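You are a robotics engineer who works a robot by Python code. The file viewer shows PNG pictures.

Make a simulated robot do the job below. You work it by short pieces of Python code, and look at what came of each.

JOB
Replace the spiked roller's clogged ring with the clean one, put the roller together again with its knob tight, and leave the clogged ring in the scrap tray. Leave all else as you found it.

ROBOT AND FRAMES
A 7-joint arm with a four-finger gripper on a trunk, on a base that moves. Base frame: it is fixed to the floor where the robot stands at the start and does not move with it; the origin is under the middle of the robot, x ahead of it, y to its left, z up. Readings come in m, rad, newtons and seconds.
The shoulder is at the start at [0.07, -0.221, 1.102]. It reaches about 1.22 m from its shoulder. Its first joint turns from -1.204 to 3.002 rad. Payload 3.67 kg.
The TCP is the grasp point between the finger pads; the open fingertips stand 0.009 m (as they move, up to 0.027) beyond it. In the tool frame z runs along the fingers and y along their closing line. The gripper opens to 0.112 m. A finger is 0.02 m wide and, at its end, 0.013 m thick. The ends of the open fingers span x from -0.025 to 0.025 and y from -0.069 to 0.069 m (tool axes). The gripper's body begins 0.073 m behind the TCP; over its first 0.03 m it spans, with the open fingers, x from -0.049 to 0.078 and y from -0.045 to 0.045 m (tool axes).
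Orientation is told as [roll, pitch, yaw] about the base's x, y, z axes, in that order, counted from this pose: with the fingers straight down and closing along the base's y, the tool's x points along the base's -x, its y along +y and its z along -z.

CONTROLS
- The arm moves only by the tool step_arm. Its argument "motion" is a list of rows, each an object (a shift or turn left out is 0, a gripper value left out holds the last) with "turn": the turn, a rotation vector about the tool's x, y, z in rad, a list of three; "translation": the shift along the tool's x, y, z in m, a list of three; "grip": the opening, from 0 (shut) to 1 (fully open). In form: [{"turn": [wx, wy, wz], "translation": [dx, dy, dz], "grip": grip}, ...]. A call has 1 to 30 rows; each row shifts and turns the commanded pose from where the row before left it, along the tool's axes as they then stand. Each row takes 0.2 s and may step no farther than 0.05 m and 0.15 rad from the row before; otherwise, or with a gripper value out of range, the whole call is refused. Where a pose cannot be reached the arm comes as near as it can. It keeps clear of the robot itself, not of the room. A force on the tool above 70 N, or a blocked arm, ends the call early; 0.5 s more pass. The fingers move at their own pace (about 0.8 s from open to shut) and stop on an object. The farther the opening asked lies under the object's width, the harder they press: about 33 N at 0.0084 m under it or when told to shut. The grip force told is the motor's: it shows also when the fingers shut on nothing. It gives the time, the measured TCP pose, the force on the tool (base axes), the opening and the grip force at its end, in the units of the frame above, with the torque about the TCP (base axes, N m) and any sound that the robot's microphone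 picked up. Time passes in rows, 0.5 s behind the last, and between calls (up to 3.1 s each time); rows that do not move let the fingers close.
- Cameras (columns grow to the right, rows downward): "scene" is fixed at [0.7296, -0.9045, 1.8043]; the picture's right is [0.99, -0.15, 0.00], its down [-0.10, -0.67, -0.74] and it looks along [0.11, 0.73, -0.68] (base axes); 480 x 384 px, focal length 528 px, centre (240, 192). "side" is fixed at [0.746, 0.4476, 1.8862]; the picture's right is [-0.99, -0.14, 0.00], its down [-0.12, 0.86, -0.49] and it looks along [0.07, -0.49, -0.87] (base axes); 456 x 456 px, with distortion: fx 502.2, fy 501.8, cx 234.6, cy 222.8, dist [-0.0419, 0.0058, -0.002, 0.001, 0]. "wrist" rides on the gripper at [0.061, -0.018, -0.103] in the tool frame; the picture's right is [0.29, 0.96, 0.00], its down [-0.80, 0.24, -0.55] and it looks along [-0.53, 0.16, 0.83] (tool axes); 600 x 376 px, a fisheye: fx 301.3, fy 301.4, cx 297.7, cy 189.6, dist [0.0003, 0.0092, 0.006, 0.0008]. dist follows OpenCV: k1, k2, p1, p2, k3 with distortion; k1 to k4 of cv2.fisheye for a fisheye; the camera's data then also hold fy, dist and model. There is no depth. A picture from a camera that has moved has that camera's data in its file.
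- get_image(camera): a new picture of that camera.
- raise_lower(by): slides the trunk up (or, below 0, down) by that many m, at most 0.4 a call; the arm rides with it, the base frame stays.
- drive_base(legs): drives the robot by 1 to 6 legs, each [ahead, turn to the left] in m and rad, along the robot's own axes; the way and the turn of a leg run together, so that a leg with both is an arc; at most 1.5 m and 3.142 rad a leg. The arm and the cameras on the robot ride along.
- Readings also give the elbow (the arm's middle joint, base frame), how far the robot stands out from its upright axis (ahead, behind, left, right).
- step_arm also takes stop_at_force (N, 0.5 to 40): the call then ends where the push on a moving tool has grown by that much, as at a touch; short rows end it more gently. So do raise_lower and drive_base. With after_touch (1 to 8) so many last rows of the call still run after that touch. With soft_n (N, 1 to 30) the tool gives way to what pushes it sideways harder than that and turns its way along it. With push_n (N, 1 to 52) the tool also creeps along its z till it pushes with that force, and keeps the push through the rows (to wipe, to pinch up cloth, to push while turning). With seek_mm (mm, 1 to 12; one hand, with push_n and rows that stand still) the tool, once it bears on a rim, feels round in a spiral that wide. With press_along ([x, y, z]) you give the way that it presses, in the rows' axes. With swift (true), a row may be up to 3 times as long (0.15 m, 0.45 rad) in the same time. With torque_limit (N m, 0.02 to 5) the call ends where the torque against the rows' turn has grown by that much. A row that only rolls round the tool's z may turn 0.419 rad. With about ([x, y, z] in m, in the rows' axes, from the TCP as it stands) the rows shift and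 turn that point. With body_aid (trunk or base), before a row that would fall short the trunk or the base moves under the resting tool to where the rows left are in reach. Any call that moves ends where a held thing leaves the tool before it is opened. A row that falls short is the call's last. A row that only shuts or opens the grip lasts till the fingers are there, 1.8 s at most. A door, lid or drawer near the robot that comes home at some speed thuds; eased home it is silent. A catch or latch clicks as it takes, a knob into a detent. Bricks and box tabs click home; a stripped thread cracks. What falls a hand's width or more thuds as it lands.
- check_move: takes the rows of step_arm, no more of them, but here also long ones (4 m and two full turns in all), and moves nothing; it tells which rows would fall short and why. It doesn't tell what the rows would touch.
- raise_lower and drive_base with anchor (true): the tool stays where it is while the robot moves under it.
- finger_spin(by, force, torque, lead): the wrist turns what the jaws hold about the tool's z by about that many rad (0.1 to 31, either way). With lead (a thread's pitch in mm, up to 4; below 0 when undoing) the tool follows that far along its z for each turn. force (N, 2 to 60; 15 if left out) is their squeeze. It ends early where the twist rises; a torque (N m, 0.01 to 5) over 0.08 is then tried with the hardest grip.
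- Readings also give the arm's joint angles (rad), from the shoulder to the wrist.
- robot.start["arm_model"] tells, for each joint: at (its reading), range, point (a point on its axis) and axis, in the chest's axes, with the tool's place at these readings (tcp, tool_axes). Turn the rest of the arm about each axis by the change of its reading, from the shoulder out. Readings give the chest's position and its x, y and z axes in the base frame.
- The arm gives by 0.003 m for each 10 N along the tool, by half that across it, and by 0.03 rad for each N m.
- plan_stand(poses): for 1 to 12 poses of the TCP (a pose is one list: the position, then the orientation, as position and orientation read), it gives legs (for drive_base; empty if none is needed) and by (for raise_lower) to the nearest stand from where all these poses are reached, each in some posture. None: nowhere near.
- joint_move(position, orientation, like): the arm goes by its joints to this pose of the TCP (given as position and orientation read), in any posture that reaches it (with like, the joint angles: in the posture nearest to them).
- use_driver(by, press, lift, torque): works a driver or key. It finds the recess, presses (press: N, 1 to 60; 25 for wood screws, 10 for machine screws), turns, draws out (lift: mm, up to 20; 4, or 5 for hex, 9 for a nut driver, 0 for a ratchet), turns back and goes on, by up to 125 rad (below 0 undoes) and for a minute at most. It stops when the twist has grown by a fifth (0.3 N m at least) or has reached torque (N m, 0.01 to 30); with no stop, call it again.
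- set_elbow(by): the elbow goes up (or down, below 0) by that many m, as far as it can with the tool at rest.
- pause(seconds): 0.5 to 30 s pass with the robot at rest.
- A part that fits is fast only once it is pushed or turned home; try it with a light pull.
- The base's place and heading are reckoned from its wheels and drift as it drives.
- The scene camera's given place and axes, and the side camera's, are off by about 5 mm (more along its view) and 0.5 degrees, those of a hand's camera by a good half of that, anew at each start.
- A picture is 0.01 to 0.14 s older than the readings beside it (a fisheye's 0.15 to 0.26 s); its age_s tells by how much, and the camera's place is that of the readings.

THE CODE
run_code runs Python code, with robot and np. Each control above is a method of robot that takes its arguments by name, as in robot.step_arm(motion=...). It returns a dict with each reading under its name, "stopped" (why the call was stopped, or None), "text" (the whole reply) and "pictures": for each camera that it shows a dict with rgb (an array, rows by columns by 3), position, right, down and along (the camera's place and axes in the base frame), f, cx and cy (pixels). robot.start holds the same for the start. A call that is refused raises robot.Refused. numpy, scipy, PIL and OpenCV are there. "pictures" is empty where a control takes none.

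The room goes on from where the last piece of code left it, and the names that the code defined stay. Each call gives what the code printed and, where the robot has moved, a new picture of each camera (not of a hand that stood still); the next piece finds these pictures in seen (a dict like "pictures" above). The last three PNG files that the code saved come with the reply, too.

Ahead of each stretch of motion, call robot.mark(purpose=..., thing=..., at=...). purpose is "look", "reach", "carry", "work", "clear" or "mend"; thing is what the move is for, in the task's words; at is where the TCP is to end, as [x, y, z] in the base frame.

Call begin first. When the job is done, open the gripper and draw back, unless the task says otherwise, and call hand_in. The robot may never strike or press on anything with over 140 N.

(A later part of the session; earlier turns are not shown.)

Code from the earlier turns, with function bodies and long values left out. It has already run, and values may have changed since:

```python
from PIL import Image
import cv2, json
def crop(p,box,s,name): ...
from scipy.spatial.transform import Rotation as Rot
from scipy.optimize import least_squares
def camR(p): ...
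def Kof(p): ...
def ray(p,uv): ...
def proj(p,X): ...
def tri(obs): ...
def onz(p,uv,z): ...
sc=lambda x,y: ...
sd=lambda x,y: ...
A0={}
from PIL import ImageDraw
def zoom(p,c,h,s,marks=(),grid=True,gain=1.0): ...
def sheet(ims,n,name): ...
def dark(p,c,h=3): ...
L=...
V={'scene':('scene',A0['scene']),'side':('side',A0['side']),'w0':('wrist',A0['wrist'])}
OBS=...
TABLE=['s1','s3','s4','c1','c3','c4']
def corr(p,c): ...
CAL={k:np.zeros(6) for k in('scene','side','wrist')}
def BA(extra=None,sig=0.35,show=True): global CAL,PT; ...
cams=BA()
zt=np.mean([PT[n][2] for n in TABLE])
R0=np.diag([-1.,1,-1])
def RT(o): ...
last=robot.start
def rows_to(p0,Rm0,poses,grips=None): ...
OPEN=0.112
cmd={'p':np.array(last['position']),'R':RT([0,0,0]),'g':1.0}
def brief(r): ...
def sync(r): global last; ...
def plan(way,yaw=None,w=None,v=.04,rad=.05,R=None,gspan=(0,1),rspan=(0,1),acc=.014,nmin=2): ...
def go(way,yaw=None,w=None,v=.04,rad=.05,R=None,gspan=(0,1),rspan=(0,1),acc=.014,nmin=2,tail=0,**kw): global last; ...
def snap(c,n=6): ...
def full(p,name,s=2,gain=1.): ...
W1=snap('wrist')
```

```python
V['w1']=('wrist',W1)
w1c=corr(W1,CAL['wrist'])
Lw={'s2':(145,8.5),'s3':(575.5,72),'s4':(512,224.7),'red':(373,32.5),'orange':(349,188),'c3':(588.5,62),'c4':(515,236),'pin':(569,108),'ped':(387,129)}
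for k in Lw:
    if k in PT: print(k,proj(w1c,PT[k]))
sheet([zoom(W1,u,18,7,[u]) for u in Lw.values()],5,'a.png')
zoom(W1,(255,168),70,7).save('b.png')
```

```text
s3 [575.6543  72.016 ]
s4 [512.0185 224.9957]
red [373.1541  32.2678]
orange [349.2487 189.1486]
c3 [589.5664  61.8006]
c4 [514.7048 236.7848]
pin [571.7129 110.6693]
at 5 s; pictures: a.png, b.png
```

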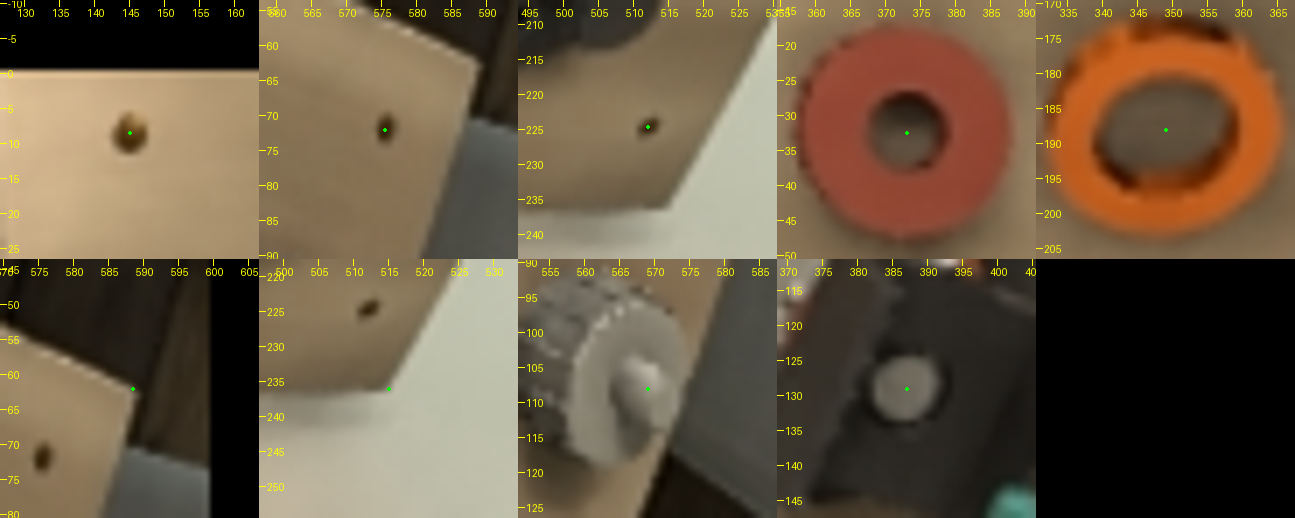

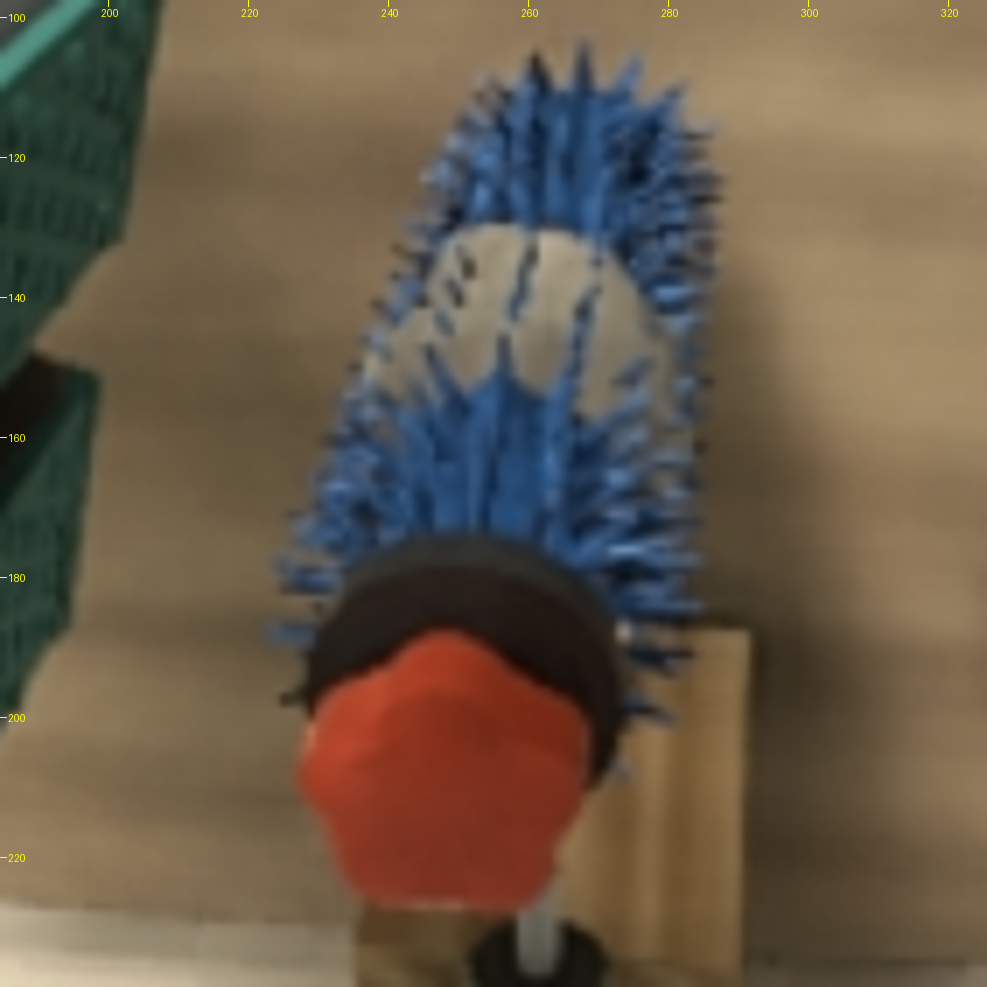

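```python
OBS['s2']={'side':(277.1,145.1),'w1':(145,8.6)}; TABLE.append('s2')
for k,u in {'s3':(575.6,71.9),'s4':(512.1,224.7),'red':(372.9,32.4),'orange':(349.0,189.0),'c3':(589.2,62.0),'c4':(514.8,236.3)}.items(): OBS[k]['w1']=u
OBS['ped']={'w1':(386.9,128.9),'side':sd(641,639)}
cams=BA()
def contour_red(p,box,up=6,thr=None):
    a=np.asarray(p['rgb'],np.float32)[box[1]:box[3],box[0]:box[2]]
    a=cv2.resize(a,None,fx=up,fy=up,interpolation=cv2.INTER_CUBIC)
    s=a[...,0]-1.45*a[...,1]
    t=thr if thr is not None else .42*np.percentile(s[s>15],60)
    cs,_=cv2.findContours((s>t).astype(np.uint8),cv2.RETR_EXTERNAL,cv2.CHAIN_APPROX_NONE)
    c=max(cs,key=len)[::up,0].astype(float); return (c+.5)/up-.5+box[:2]
KC={'scene':contour_red(A0['scene'],(232,203,260,230)),'side':contour_red(A0['side'],(208,136,236,162)),'w1':contour_red(W1,(220,180,278,235))}
from shapely import __version__
```

```text
scene [ 0.0012 -0.0003  0.0023  0.0004  0.0084 -0.0112] [0.003  0.0032 0.0039 0.0025 0.0025 0.0022]
side [-0.0008 -0.0027  0.0018  0.0042  0.0048 -0.0012] [0.003  0.0035 0.0034 0.0029 0.0029 0.0024]
wrist [ 0.001  -0.0007 -0.0004  0.0009  0.0016  0.0011] [0.0023 0.0022 0.0033 0.0028 0.0021 0.0018]
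s1 [ 1.1072 -0.3288  0.822 ] [0.0032 0.0028 0.0034] {'scene': (-0.1, -0.0), 'side': (-0.1, -0.1)}
s3 [0.5736 0.3274 0.8223] [0.003  0.0027 0.0034] {'scene': (0.2, 0.0), 'side': (0.0, -0.0), 'w0': (0.2, -0.2), 'w1': (-0.1, -0.0)}
s4 [0.9358 0.4112 0.8223] [0.0033 0.0031 0.0034] {'scene': (-0.0, 0.1), 'w0': (0.2, -0.0), 'w1': (-0.1, 0.1)}
red [ 0.6982 -0.0813  0.8301] [0.0028 0.0026 0.0033] {'scene': (0.1, 0.0), 'side': (0.1, 0.0), 'w0': (-0.1, 0.1), 'w1': (0.1, -0.1)}
orange [ 0.9524 -0.0212  0.8341] [0.0029 0.0026 0.0034] {'scene': (-0.2, 0.1), 'side': (-0.2, -0.1), 'w1': (0.1, 0.0)}
c1 [ 1.1515 -0.3532  0.8222] [0.0033 0.0029 0.0034] {'scene': (0.3, -0.0), 'side': (0.3, 0.2)}
c3 [0.5361 0.3539 0.8221] [0.003  0.0028 0.0034] {'scene': (-0.2, 0.0), 'w0': (-0.0, 0.5), 'w1': (0.1, -0.2)}
c4 [0.9651 0.4529 0.822 ] [0.0034 0.0031 0.0034] {'scene': (-0.1, -0.1), 'w0': (-0.1, -0.1), 'w1': (-0.1, 0.2)}
pin [0.6484 0.3189 0.8637] [0.0029 0.0027 0.0034] {'side': (0.0, 0.2), 'w0': (-0.4, -0.3), 'scene': (0.2, -0.1)}
uh [0.7677 0.337  0.8283] [0.003  0.0027 0.0045] {'side': (-0.0, -0.1), 'w0': (0.4, 0.0)}
clean [0.9356 0.0925 0.8665] [0.0029 0.0026 0.0034] {'scene': (0.0, -0.0), 'side': (0.0, 0.0)}
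knob [ 0.8571 -0.1852  1.0759] [0.0025 0.0025 0.0029] {'scene': (-0.2, 0.0), 'side': (-0.2, -0.0)}
s2 [ 0.7454 -0.4125  0.8222] [0.0029 0.003  0.0035] {'side': (-0.0, 0.0), 'w1': (-0.0, -0.1)}
ped [ 0.8121 -0.0312  0.8943] [0.0028 0.0025 0.0033] {'w1': (-0.0, 0.0), 'side': (0.0, 0.0)}
Traceback (most recent call last):
  File "code7", line 14, in <module>
    from shapely import __version__
ModuleNotFoundError: No module named 'shapely'
at 5 s; pictures: none, as the robot has not moved
```

```python
def kres(x,cam,uv):
    cx,cy,z0,z1,r,a,ph=x; d=ray(cam,uv); zs=np.linspace(z0,z1,15)
    t=(zs[None]-cam['position'][2])/d[:,2:3]
    X=cam['position'][0]+t*d[:,0:1]-cx; Y=cam['position'][1]+t*d[:,1:2]-cy
    return (np.hypot(X,Y)-(r+a*np.cos(5*(np.arctan2(Y,X)-ph)))).min(1)
best=None
for ph in np.arange(0,1.25,.3):
    s=least_squares(lambda x:np.concatenate([kres(x,cams[v],KC[v]) for v in KC])*1e3,[.857,-.185,1.06,1.076,.016,.001,ph],x_scale=[.001]*6+[.1],loss='soft_l1',f_scale=.3)
    if best is None or s.cost<best.cost: best=s
print(best.x,np.std(best.fun)); KN=best.x
def circ(c,z,r,n=36):
    t=np.linspace(0,2*np.pi,n,endpoint=False); return np.c_[c[0]+r*np.cos(t),c[1]+r*np.sin(t),np.full(n,z)]
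ax=KN[:2]
def wres(x,cam,uv): return kres([x[0],x[1],x[2],x[3],x[4],0,0],cam,uv)
WC={'w1':[(228.5,193),(231,184.5),(237,177.7),(244,174.4),(251,173.5),(258,174.7),(265,178.8),(271,186),(274,196),(272.6,204),(269.5,209.5)],
 'side':[(195+x/14-.5,135+y/14-.5) for x,y in[(252,245),(250,285),(268,345),(320,388),(380,398),(440,382),(490,335),(506,280),(503,240)]],
 'scene':[(220+x/10-.5,180+y/10-.5) for x,y in[(166,405),(163,440),(178,487),(215,515),(262,524),(310,510),(348,475),(361,430),(357,400)]]}
s=least_squares(lambda x:np.r_[np.concatenate([wres(x,cams[v],WC[v]) for v in WC])*1e3,(x[3]-x[2]-.008)*500],[.857,-.185,1.04,1.048,.02],x_scale=.001);print(s.x,np.std(s.fun));WS=s.x
sheet([zoom(V[v][1],proj(cams[v],[*ax,1.05]),h,sx,proj(cams[v],np.r_[circ(WS,WS[2],WS[4]),circ(WS,WS[3],WS[4])]).tolist()+KC[v][::2].tolist()) for v,h,sx in(('scene',20,12),('side',20,12),('w1',35,7))],3,'a.png')
```

```text
[ 0.8579 -0.186   1.0648  1.0767  0.0151 -0.0012  0.2108] 0.9652062630266705
[ 0.8573 -0.1861  1.0491  1.0581  0.0191] 0.523179443392223
at 5 s; pictures: a.png
```

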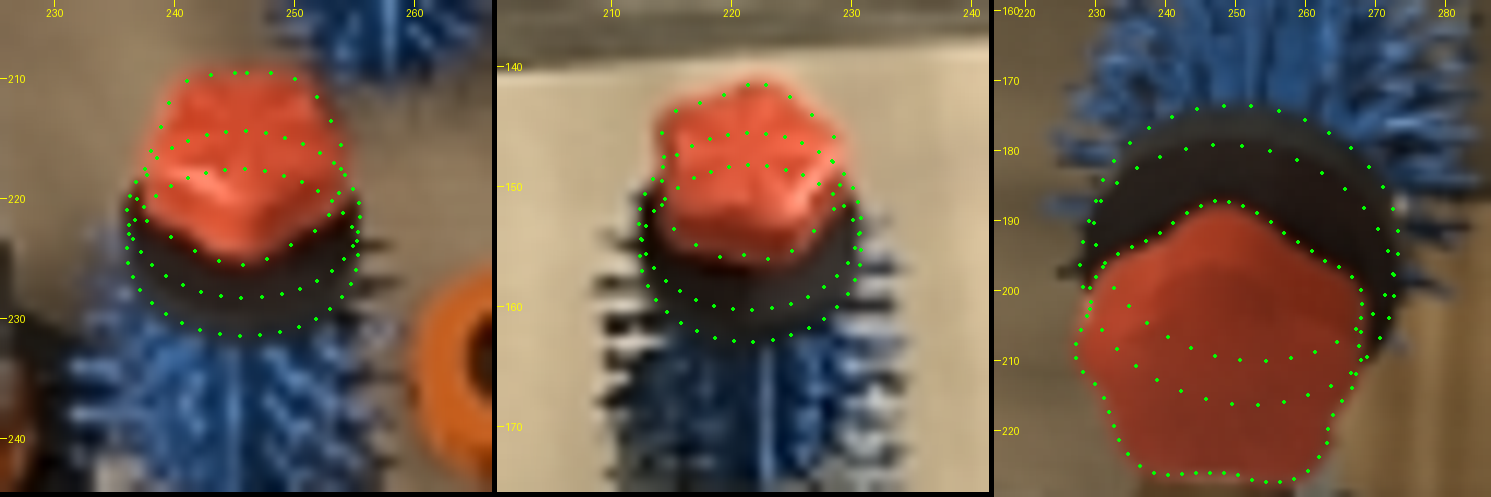

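```python
sheet([zoom(A0['wrist'],(140,150),70,5,gain=1.4),zoom(A0['wrist'],(440,240),85,4,gain=1.4),zoom(W1,(180,150),70,5,gain=1.4),zoom(W1,(410,218),85,4,gain=1.4)],2,'a.png')
def toolcam(p,r):
    R=RT(r['orientation']); q=dict(p); q['position']=R.T@(p['position']-np.array(r['position']))
    for k in('right','down','along'): q[k]=R.T@p[k]
    return q
TC=toolcam(W1,last); print({k:TC[k] for k in('position','right','down','along')})
TC0=toolcam(A0['wrist'],robot.start); print({k:TC0[k] for k in('position','right','down','along')})
```

```text
{'position': array([ 0.0604, -0.0169, -0.1042]), 'right': array([0.288 , 0.9577, 0.0012]), 'down': array([-0.7975,  0.2405, -0.5534]), 'along': array([-0.5303,  0.1584,  0.8329])}
{'position': array([ 0.0631, -0.0175, -0.1036]), 'right': array([ 0.288 ,  0.9576, -0.0002]), 'down': array([-0.7974,  0.2398, -0.5538]), 'along': array([-0.5302,  0.1597,  0.8328])}
at 5 s; pictures: a.png
```

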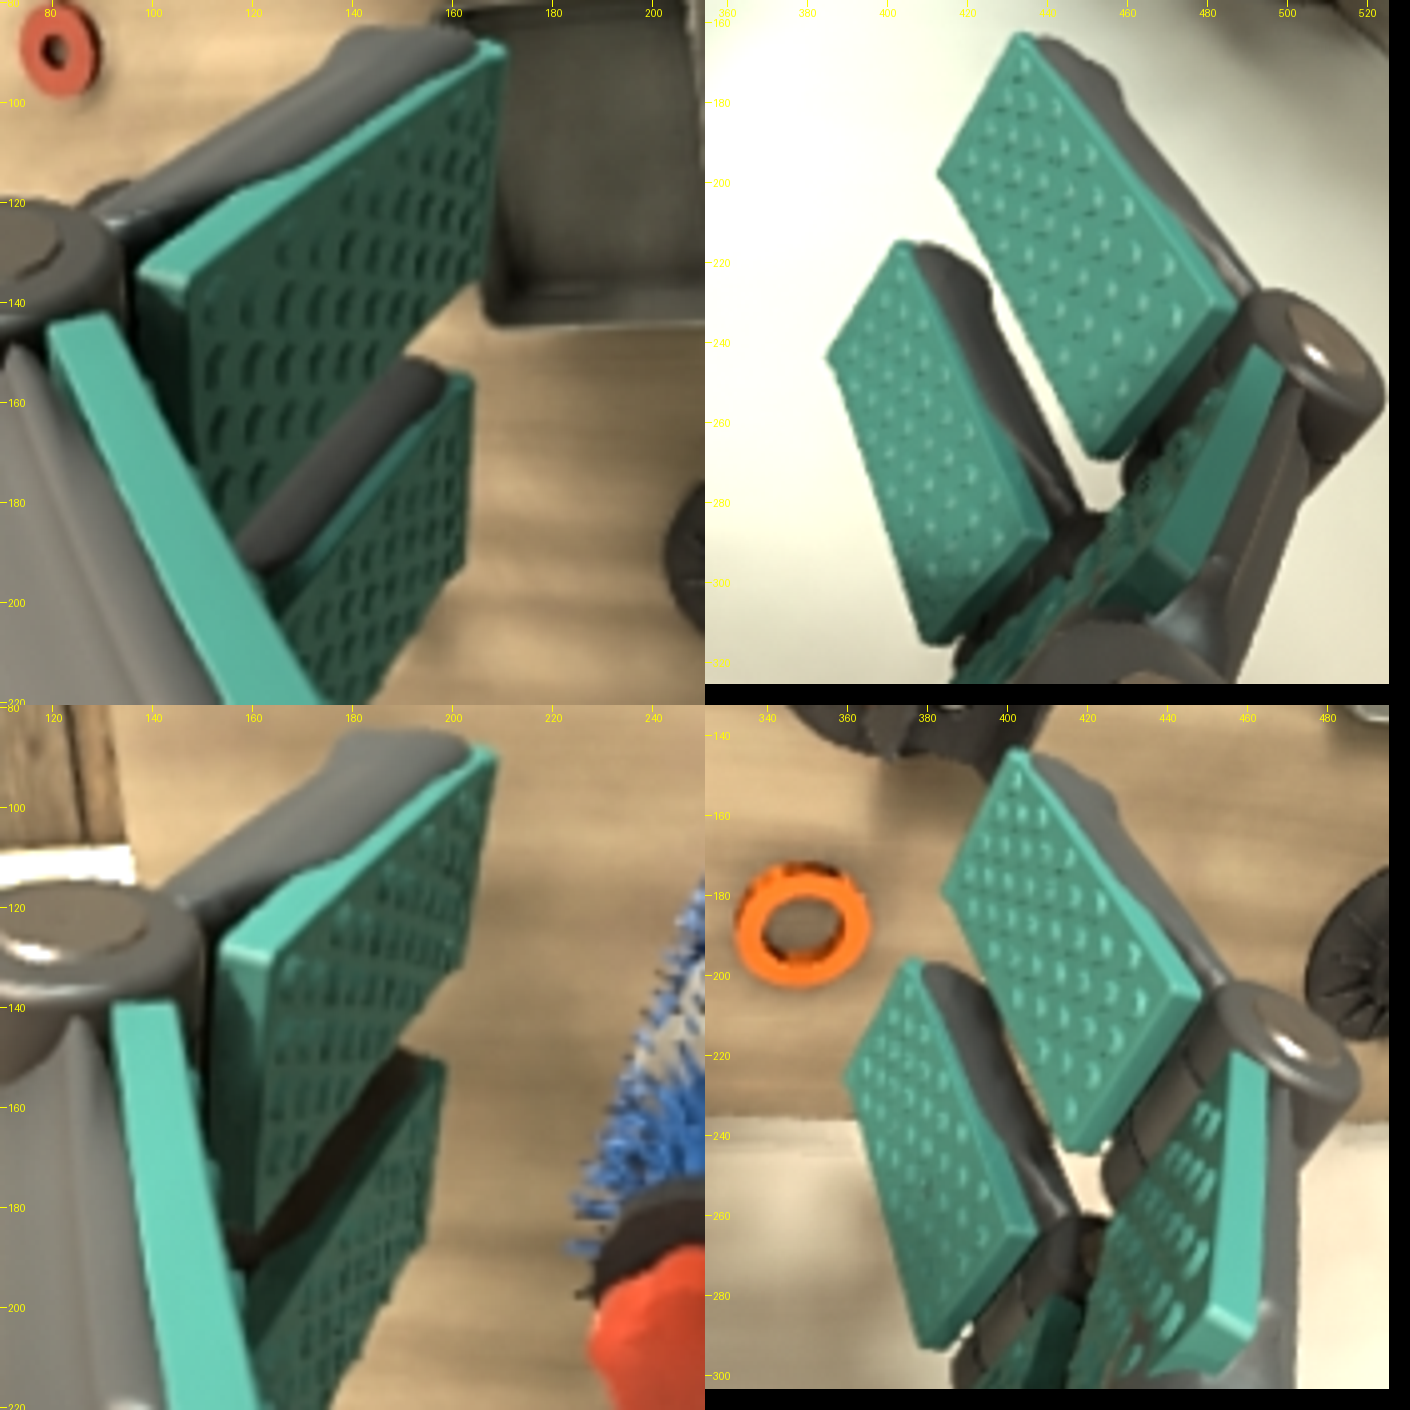

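```python
r=robot.get_image(camera='wrist'); print(r['text']); print({k:v for k,v in r['pictures']['wrist'].items() if k!='rgb'})
print(last['text'])
AM=robot.start['arm_model']
def FK(r):
    q=r['joint angles']; T=np.eye(4)
    for i in range(7):
        a=np.array(AM['axis'][i]);a/=np.linalg.norm(a);pt=np.array(AM['point'][i]);M=np.eye(4)
        M[:3,:3]=Rot.from_rotvec(a*(q[i]-AM['at'][i])).as_matrix();M[:3,3]=pt-M[:3,:3]@pt;T=T@M
    C=np.array(r['chest axes']).T
    return C@(T[:3,:3]@AM['tcp']+T[:3,3])+r['chest position']
print(FK(last),FK(robot.start))
TN=dict(TC0); TN['position']=np.array([.061,-.018,-.103])
PADS={0.1118:[(170.8,90),(165.5,135.5),(164.3,155.5),(162.5,192.5),(431.5,163),(412,197.5),(401.5,215),(384.3,243.5)],
0.0861:[(209,89),(202,131.5),(198.8,152),(194.7,186.5),(400.5,143.5),(383,178.5),(374,196),(358.3,225.5)]}
for w,us in PADS.items():
    c=corr(TN,CAL['wrist'])
    for i,u in enumerate(us):
        d=ray(c,u); y=(-1 if i<4 else 1)*w/2; print(w,c['position']+d*(y-c['position'][1])/d[1])
def padres(c,zs,g,xo,xi):
    cam=corr(TN,c); r=[]
    for (w,us),z in zip(PADS.items(),zs):
        X=[(x,sg*(w/2+g),z) for sg in(-1,1) for x in(xo,xi,-xi,-xo)]
        r.append((proj(cam,X)-us).ravel()/.7)
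    return np.concatenate(r)
s=least_squares(lambda x:np.r_[padres(x[:6],x[6:8],*x[8:]),(x[:6]-CAL['wrist'])/[.0023,.0023,.0033,.0028,.0021,.0018],(x[6]-.009)/.001,x[8]/.001],np.r_[np.zeros(6),.009,.016,0,.025,.005],x_scale=.001); print(s.x,np.round(s.fun,1))
```

```text
taken
{'position': array([ 0.7077, -0.1918,  1.2637]), 'right': array([-0.2918,  0.9565,  0.0026]), 'down': array([0.7965, 0.2415, 0.5544]), 'along': array([ 0.5296,  0.1639, -0.8323]), 'f': 301.3, 'cx': 297.7, 'cy': 189.6, 'fy': 301.4, 'dist': array([0.0003, 0.0092, 0.006 , 0.0008]), 'model': 'fisheye', 'age_s': 0.237}
time: 4.6
position: [0.768, -0.1742, 1.1596]
orientation: [0.004, 0.0, 0.004]
force: [-0.5, -1.5, 0.7]
moment: [0.01, 0.0, -0.03]
opening: 0.0861
grip_force: 0.0
joint angles: [2.033, 0.689, 1.45, 1.588, 1.932, 1.738, -2.236]
elbow: [0.4553, -0.5232, 1.2895]
joints allow a turn about the tool's z of: [5.76, -0.698]
trunk travel left (down, up): [-0.55, 0.29]
robot x, y, heading: [-0.0022, 0.0028, 0.003]
stands out: [0.828, 0.28, 0.3, 0.612]
chest position: [0.0005, 0.0002, 1.1021]
chest axes: [[1.0, 0.0, -0.0002], [0.0, 1.0, 0.0005], [0.0002, -0.0005, 1.0]]
[ 0.769  -0.1731  1.1591] [0.5218 0.3632 1.2835]
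0.1118 [ 0.0236 -0.0559  0.0045]
0.1118 [ 0.004  -0.0559  0.0041]
0.1118 [-0.0058 -0.0559  0.0045]
0.1118 [-0.0257 -0.0559  0.0047]
0.1118 [0.0232 0.0559 0.0059]
0.1118 [0.0039 0.0559 0.006 ]
0.1118 [-0.0069  0.0559  0.0061]
0.1118 [-0.026   0.0559  0.0057]
0.0861 [ 0.024  -0.043   0.0145]
0.0861 [ 0.0041 -0.043   0.0152]
0.0861 [-0.0061 -0.043   0.015 ]
0.0861 [-0.026  -0.043   0.0158]
0.0861 [0.0234 0.043  0.0165]
0.0861 [0.0039 0.043  0.0167]
0.0861 [-0.0067  0.043   0.0167]
0.0861 [-0.0265  0.043   0.0168]
[ 0.0016 -0.0035  0.0015  0.0006  0.0015  0.0027  0.0086  0.0193  0.      0.0248  0.0052] [ 0.1 -0.3  0.7 -1.1  0.1  0.8  0.1 -0.2  0.3 -0.4 -0.2  0.8  0.5 -0.  -0.4  0.4  0.1  0.4 -0.3 -0.2 -0.  -0.6 -0.5 -0.3 -0.4  0.1 -0.3  0.7  0.   0.1  0.2
 -0.1  0.3 -1.2  0.6 -0.1 -0.1  0.9 -0.4  0. ]
at 5 s; pictures: none, as the robot has not moved
```

```python
def tipz(w): return 0.027-0.052*(1-np.sqrt(1-((w/2-0.0166)/0.052)**2))
print([(w,round(tipz(w),4)) for w in(.112,.086,.07,.06,.05,.04,.03)])
def extra(C,X,cams): return padres(C['wrist'],[tipz(w) for w in PADS],0,.0248,.0052)*.6
YAW=-1.36
LOG=[]
def wsnap(name,n=6):
    p=snap('wrist',n); p['cmd']=(cmd['p'].copy(),cmd['R'].copy()); p['read']=last
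    V[name]=('wrist',p); R=camR(p).T@camR(TN); t=p['position']-R@TN['position']
    print(name,'cam-derived tcp - cmd',t-cmd['p'],'rot',Rot.from_matrix(R@cmd['R'].T).as_rotvec(),'read - cmd',np.array(last['position'])-cmd['p'],'FK - cmd',FK(last)-cmd['p'])
    return p
robot.mark(purpose='reach',thing="the roller's knob",at=[0.858,-0.186,1.087])
go([(0.858,-0.186,1.15),(0.8585,-0.1865,1.122)],yaw=YAW,w=.06,v=.03,rad=.04,rspan=(0,.92))
W2=wsnap('w2'); full(W2,'a.png',gain=1.2)
```

```text
[(0.112, np.float64(0.0089)), (0.086, np.float64(0.0198)), (0.07, np.float64(0.0236)), (0.06, np.float64(0.0252)), (0.05, np.float64(0.0263)), (0.04, np.float64(0.0269)), (0.03, np.float64(0.027))]
{'time': 7.7, 'stopped': None, 'position': [0.8581, -0.1861, 1.1221], 'orientation': [0.0, 0.001, -1.357], 'force': [-0.2, 0.1, 0.0], 'moment': [0.02, 0.01, 0.0], 'opening': 0.0603, 'grip_force': 0.0}
   joint angles: [2.049, 0.581, 1.269, 1.354, 1.965, 1.632, -1.059]
   joints allow a turn about the tool's z of: [4.538, -1.92]
   err [-0.0004  0.0004  0.0001] rows 13
w2 cam-derived tcp - cmd [-0.0014  0.0018  0.0019] rot [0.0007 0.0042 0.0033] read - cmd [-0.0004  0.0004  0.0001] FK - cmd [-0.0002  0.0011  0.0007]
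at 8 s; pictures: scene, wrist, side, a.png
```

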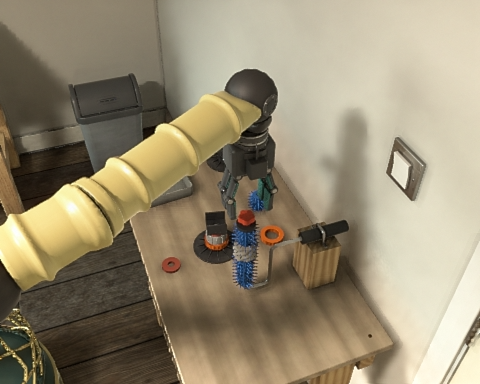

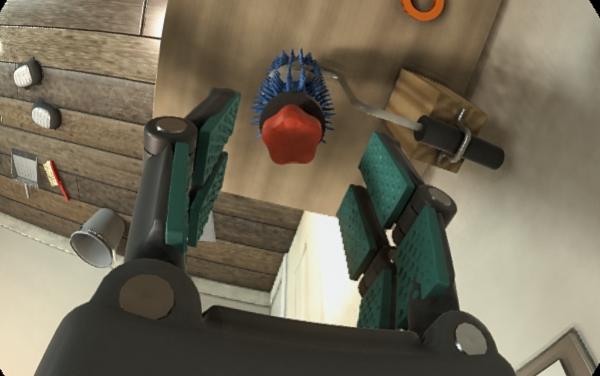

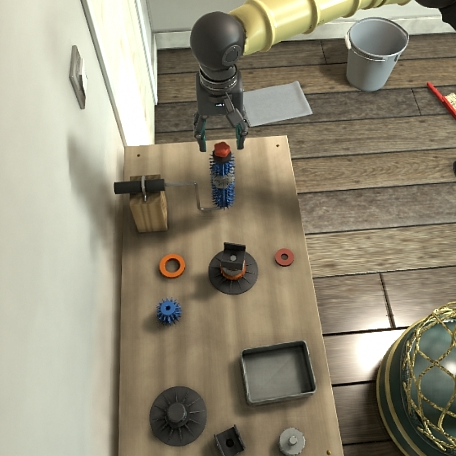

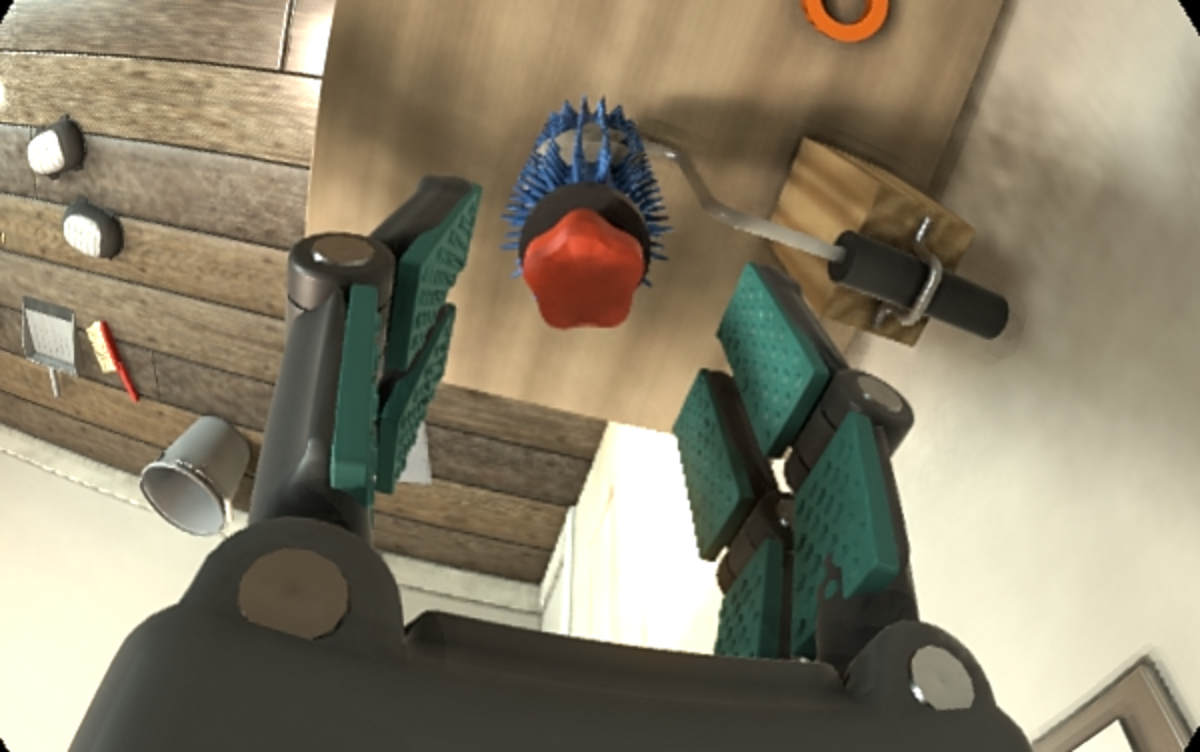

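```python
S2={c:snap(c) for c in('scene','side')}
sheet([zoom(W2,(292,115),55,6,gain=1.3),zoom(W2,(228,145),65,5,gain=1.5),zoom(W2,(365,175),55,6,gain=1.5),zoom(S2['scene'],(247,205),40,8),zoom(S2['side'],(221,140),40,8),zoom(W2,(440,100),110,3,gain=1.3)],3,'a.png')
```

```text
at 8 s; pictures: a.png
```

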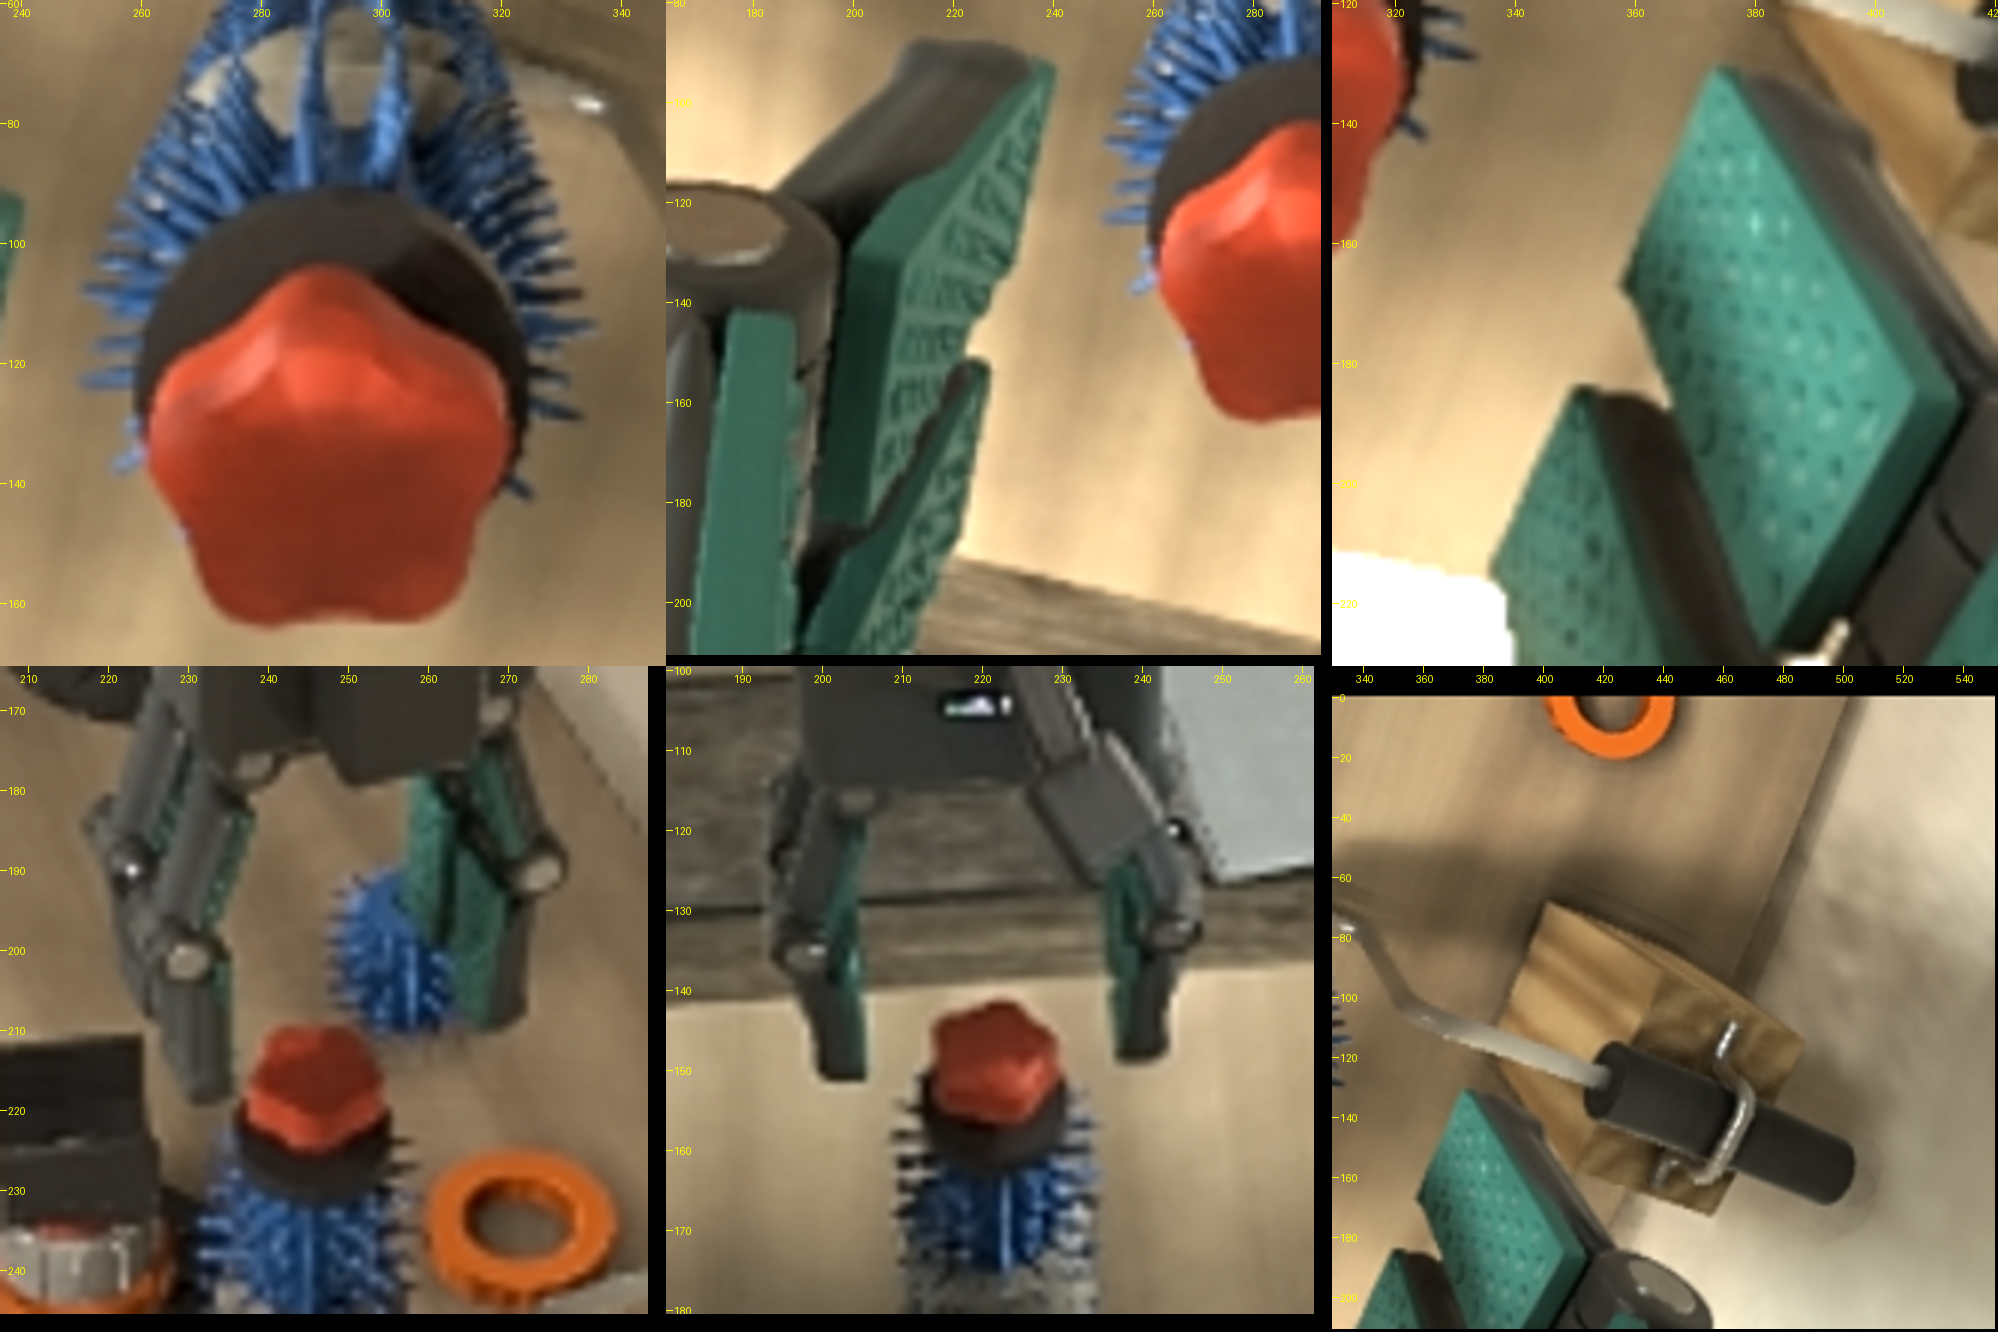

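```python
PADS[0.0603]=[(240.7,93),(232,134),(227.3,153.5),(221,187),(373,130.5),(357.2,167),(350,184),(335.3,214.5)]
KC['w2']=contour_red(W2,(250,95,332,172),thr=22)
WC['w2']=[(237+x/6-.5,60+y/6-.5) for x,y in[(133,400),(143,330),(180,262),(240,212),(300,189),(345,186),(400,196),(460,232),(505,295),(527,370),(526,440)]]
def fromcmd(p,P_,R_):
    q=dict(p); q['position']=np.array(P_)+R_@TN['position']
    for k in('right','down','along'): q[k]=R_@TN[k]
    return q
Rz3=Rot.from_rotvec([0,0,.002]).as_matrix()
V['w0']=('wrist',fromcmd(A0['wrist'],robot.start['position'],Rz3@RT([0,0,0])))
V['w1']=('wrist',fromcmd(W1,(0.77,-0.175,1.16),Rz3@RT([0.001,0,0])))
V['w2']=('wrist',fromcmd(W2,cmd['p'],Rz3@cmd['R']))
OBS['bk']={'w2':(486.5,114.5),'scene':sc(978,505)}
del OBS['bk']
OBS['bk2']={'w2':(401,68.5),'side':sd(310,504)}; TABLE.append('bk2')
OBS['bk3']={'w2':(486.5,114.5),'side':sd(127,373),'w1':(288,267.5)}
OBS['c2']={'side':(286.5,134.7),'w2':(151.5,181)}; del OBS['c2']
TIPS=[('side',(205.6,151),(.0248,.0302)),('side',(236.8,149),(.0248,-.0302)),('scene',(235.6,218),(-.0248,-.0302))]
P2,R2=cmd['p'].copy(),cmd['R'].copy()
def BA2():
    global CAL,PT,KN,WS
    names=[n for n in OBS if len(OBS[n])>1]
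    X0=[tri([(corr(V[v][1],CAL[V[v][0]]),uv) for v,uv in OBS[n].items()])[0] for n in names]
    pri={'scene':[.004,.004,.008,.006,.006,.006],'side':[.004,.004,.008,.006,.006,.006],'wrist':[.003,.003,.004,.004,.004,.004]}
    wv=[v for v in V if V[v][0]=='wrist']; n3=18+3*len(names)
    def f(x):
        C={k:x[6*i:6*i+6] for i,k in enumerate(pri)}; X=dict(zip(names,x[18:n3].reshape(-1,3)))
        D=dict(zip(wv,x[n3:n3+6*len(wv)].reshape(-1,6))); e=x[n3+6*len(wv):]
        cams={v:corr(V[v][1],C[V[v][0]]+D.get(v,0)) for v in V}
        r=[C[k]/pri[k] for k in pri]+[D[v]/np.array([.0006]*3+[.002]*3) for v in wv]
        for n in names:
            for v,uv in OBS[n].items(): r.append((proj(cams[v],X[n])-uv[:2])/(.5 if V[v][0]=='wrist' else .35))
        z=np.array([X[n][2] for n in TABLE if n in X]); r.append((z-z.mean())/.0007)
        r.append(padres(C['wrist'],[tipz(w)+e[10] for w in PADS],0,.0248,.0052)*.7); r.append([e[10]/.0015])
        for v in KC: r.append(kres(e[:7],cams[v],KC[v][::3])/(.0012 if v[0]=='w' else .002))
        for v in WC: r.append(wres([e[0],e[1],*e[7:10]],cams[v],WC[v])/(.0005 if v[0]=='w' else .001))
        for v,uv,xy in TIPS: r.append((proj(cams[v],P2+R2@np.array([*xy,tipz(.0603)+e[10]]))-uv)/.6)
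        f.o=(C,X,cams,e,D); return np.concatenate(r)
    s=least_squares(f,np.r_[np.concatenate([CAL[k] for k in pri]),np.ravel(X0),np.zeros(6*len(wv)),KN,WS[2:],0],x_scale=.001,loss='soft_l1',f_scale=2); res=f(s.x)
    CAL,PT,cams,e,D=f.o; sd_=np.sqrt(np.diag(np.linalg.inv(s.jac.T@s.jac)))
    for i,k in enumerate(pri): print(k,CAL[k],sd_[6*i:6*i+6])
    for i,n in enumerate(names): print(n,PT[n],sd_[18+3*i:21+3*i],{v:tuple(np.round(proj(cams[v],PT[n])-uv,1).tolist()) for v,uv in OBS[n].items()})
    print(e,sd_[-11:],D,res[-6:]); KN=e[:7]; WS=np.r_[e[:2],e[7:10]]
    return cams
KN[5],KN[6]=.0015,.84
cams=BA2()
def kpts(z): 
    t=np.linspace(0,2*np.pi,40,endpoint=False); r=KN[4]+KN[5]*np.cos(5*(t-KN[6])); return np.c_[KN[0]+r*np.cos(t),KN[1]+r*np.sin(t),np.full(40,z)]
sheet([zoom(V[v][1],proj(cams[v],[*ax,1.06]),h,sx,proj(cams[v],np.r_[circ(WS,WS[2],WS[4]),circ(WS,WS[3],WS[4]),kpts(KN[2]),kpts(KN[3])]).tolist()) for v,h,sx in(('scene',20,14),('side',20,14),('w1',35,8),('w2',47,6))],2,'a.png')
```

```text
scene [ 0.0011 -0.0006  0.0007 -0.0026  0.0095 -0.0089] [0.0022 0.0023 0.0034 0.0021 0.002  0.002 ]
side [-0.0005 -0.0018  0.0042  0.0042  0.0043  0.0012] [0.0023 0.0025 0.0025 0.0023 0.0023 0.0019]
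wrist [ 0.0015 -0.0035  0.0017  0.0009  0.0018  0.0029] [0.0003 0.0008 0.0012 0.0021 0.002  0.0015]
s1 [ 1.1084 -0.3313  0.8172] [0.0014 0.0014 0.0021] {'scene': (-0.1, 0.0), 'side': (-0.2, -0.1)}
s3 [0.5747 0.3273 0.8175] [0.0012 0.0014 0.0021] {'scene': (0.2, 0.1), 'side': (0.0, -0.0), 'w0': (0.3, -0.1), 'w1': (-0.1, -0.1)}
s4 [0.9379 0.4106 0.8173] [0.0017 0.0018 0.0022] {'scene': (-0.0, 0.0), 'w0': (0.1, 0.0), 'w1': (-0.1, 0.0)}
red [ 0.6987 -0.0823  0.8257] [0.0008 0.0009 0.0021] {'scene': (0.2, 0.1), 'side': (0.1, 0.0), 'w0': (-0.2, -0.1), 'w1': (0.2, 0.0)}
orange [ 0.9535 -0.0228  0.8296] [0.0011 0.0009 0.0022] {'scene': (-0.2, 0.2), 'side': (-0.2, -0.1), 'w1': (0.2, 0.1)}
c1 [ 1.1527 -0.3559  0.8175] [0.0016 0.0015 0.0022] {'scene': (0.2, 0.0), 'side': (0.2, 0.3)}
c3 [0.5372 0.3539 0.8173] [0.0013 0.0015 0.0021] {'scene': (-0.1, 0.1), 'w0': (0.1, 0.6), 'w1': (0.1, -0.3)}
c4 [0.9673 0.4524 0.8169] [0.0018 0.002  0.0022] {'scene': (-0.1, -0.3), 'w0': (-0.3, -0.0), 'w1': (-0.0, 0.1)}
pin [0.6494 0.3186 0.8592] [0.0012 0.0013 0.0023] {'side': (0.0, 0.1), 'w0': (-0.3, -0.3), 'scene': (0.2, -0.1)}
uh [0.769  0.3365 0.8235] [0.0014 0.0014 0.0035] {'side': (-0.0, -0.1), 'w0': (0.3, 0.0)}
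clean [0.9369 0.0912 0.8621] [0.0011 0.0011 0.0022] {'scene': (-0.0, 0.0), 'side': (-0.0, -0.0)}
knob [ 0.8576 -0.1863  1.0727] [0.0008 0.0008 0.0017] {'scene': (-0.4, 0.1), 'side': (-0.4, -0.1)}
s2 [ 0.7451 -0.4146  0.8172] [0.001  0.0016 0.0022] {'side': (0.0, 0.0), 'w1': (-0.0, 0.0)}
ped [ 0.8128 -0.0325  0.8898] [0.0009 0.0008 0.0021] {'w1': (-0.0, 0.0), 'side': (0.0, 0.0)}
bk2 [ 0.9872 -0.1187  0.817 ] [0.0012 0.0011 0.0022] {'w2': (0.1, -0.4), 'side': (-0.0, -0.4)}
bk3 [ 1.0509 -0.1032  0.9452] [0.0012 0.0008 0.002 ] {'w2': (0.1, -0.0), 'side': (0.1, 0.2), 'w1': (-0.3, 0.2)}
[ 0.8577 -0.1875  1.0616  1.0735  0.0151  0.0013  0.8459  1.0459  1.0544  0.0195 -0.0006] [0.0005 0.0005 0.0016 0.0016 0.0002 0.0002 0.0266 0.0016 0.0021 0.0002 0.0014] {'w0': array([ 0.    ,  0.    ,  0.    , -0.0001, -0.0004,  0.0008]), 'w1': array([ 0.    ,  0.0001, -0.0002, -0.0006,  0.0003, -0.0006]), 'w2': array([-0.    ,  0.0001,  0.0002,  0.0006,  0.0006, -0.0006])} [ 0.6655 -0.4723 -0.2697 -0.1414  0.816   0.122 ]
at 8 s; pictures: a.png
```

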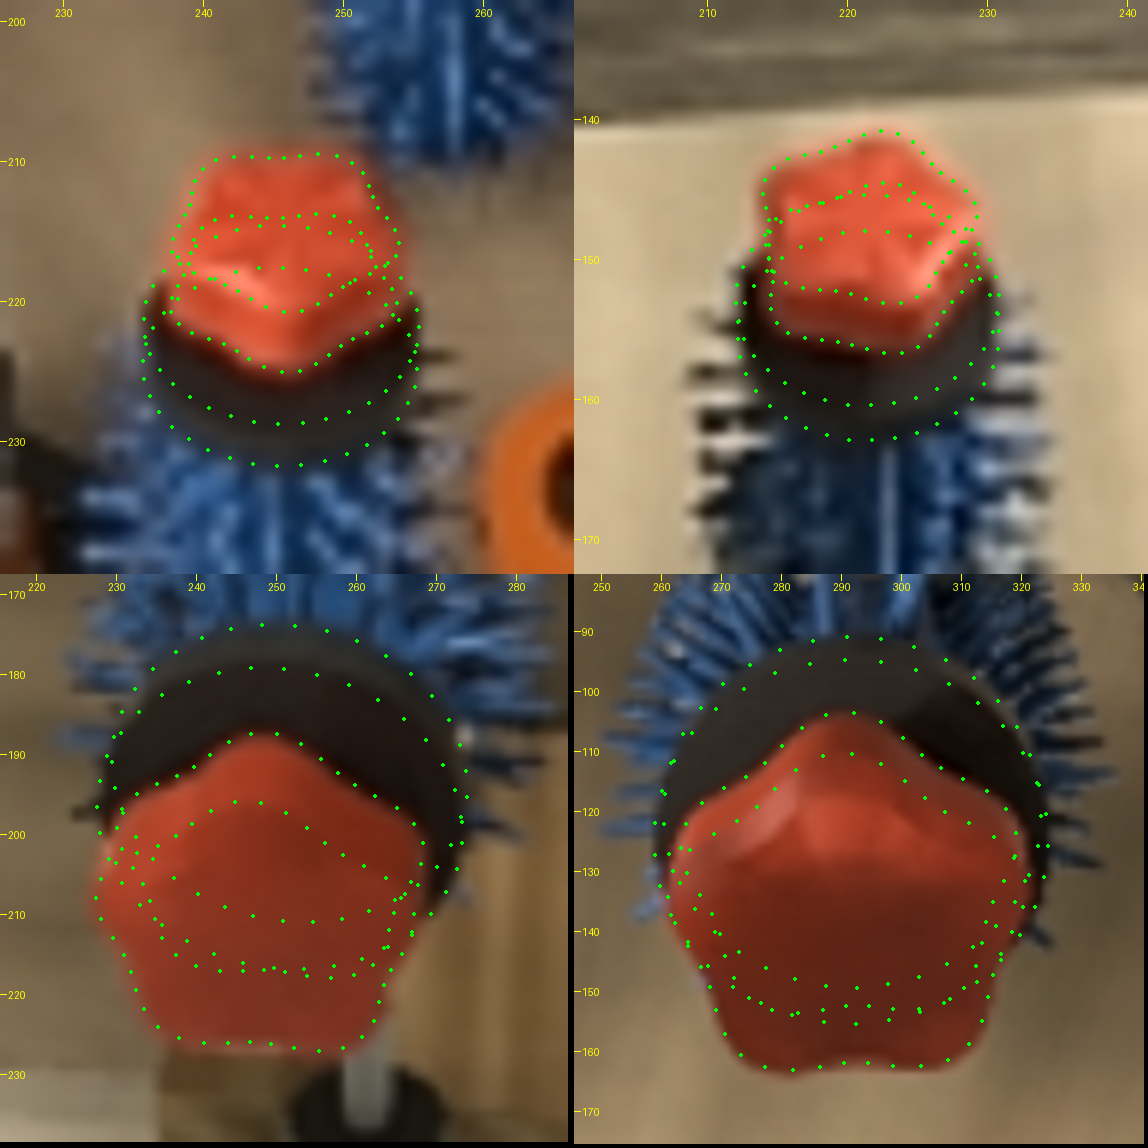

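```python
AX=np.array([0.8577,-0.1875]); ZT=0.8172
go([(*AX,1.085)],w=.044,v=.02)
W3=wsnap('w3'); S3={c:snap(c) for c in('scene','side')}
sheet([zoom(W3,(297,170),110,3,gain=1.3),zoom(S3['scene'],(247,215),40,8),zoom(S3['side'],(221,150),40,8)],3,'a.png')
del V['w3']
```

```text
{'time': 8.9, 'stopped': None, 'position': [0.8572, -0.186, 1.0853], 'orientation': [-0.002, 0.002, -1.357], 'force': [0.4, -0.3, 0.3], 'moment': [-0.03, 0.03, 0.02], 'opening': 0.0436, 'grip_force': 0.1}
   joint angles: [2.018, 0.595, 1.253, 1.393, 1.944, 1.585, -1.044]
   joints allow a turn about the tool's z of: [4.538, -1.92]
   err [-0.0005  0.0015  0.0003] rows 4
w3 cam-derived tcp - cmd [-0.0019  0.0017 -0.0004] rot [0.0017 0.0039 0.0039] read - cmd [-0.0005  0.0015  0.0003] FK - cmd [-0.0003  0.0029 -0.0009]
at 9 s; pictures: scene, wrist, side, a.png
```

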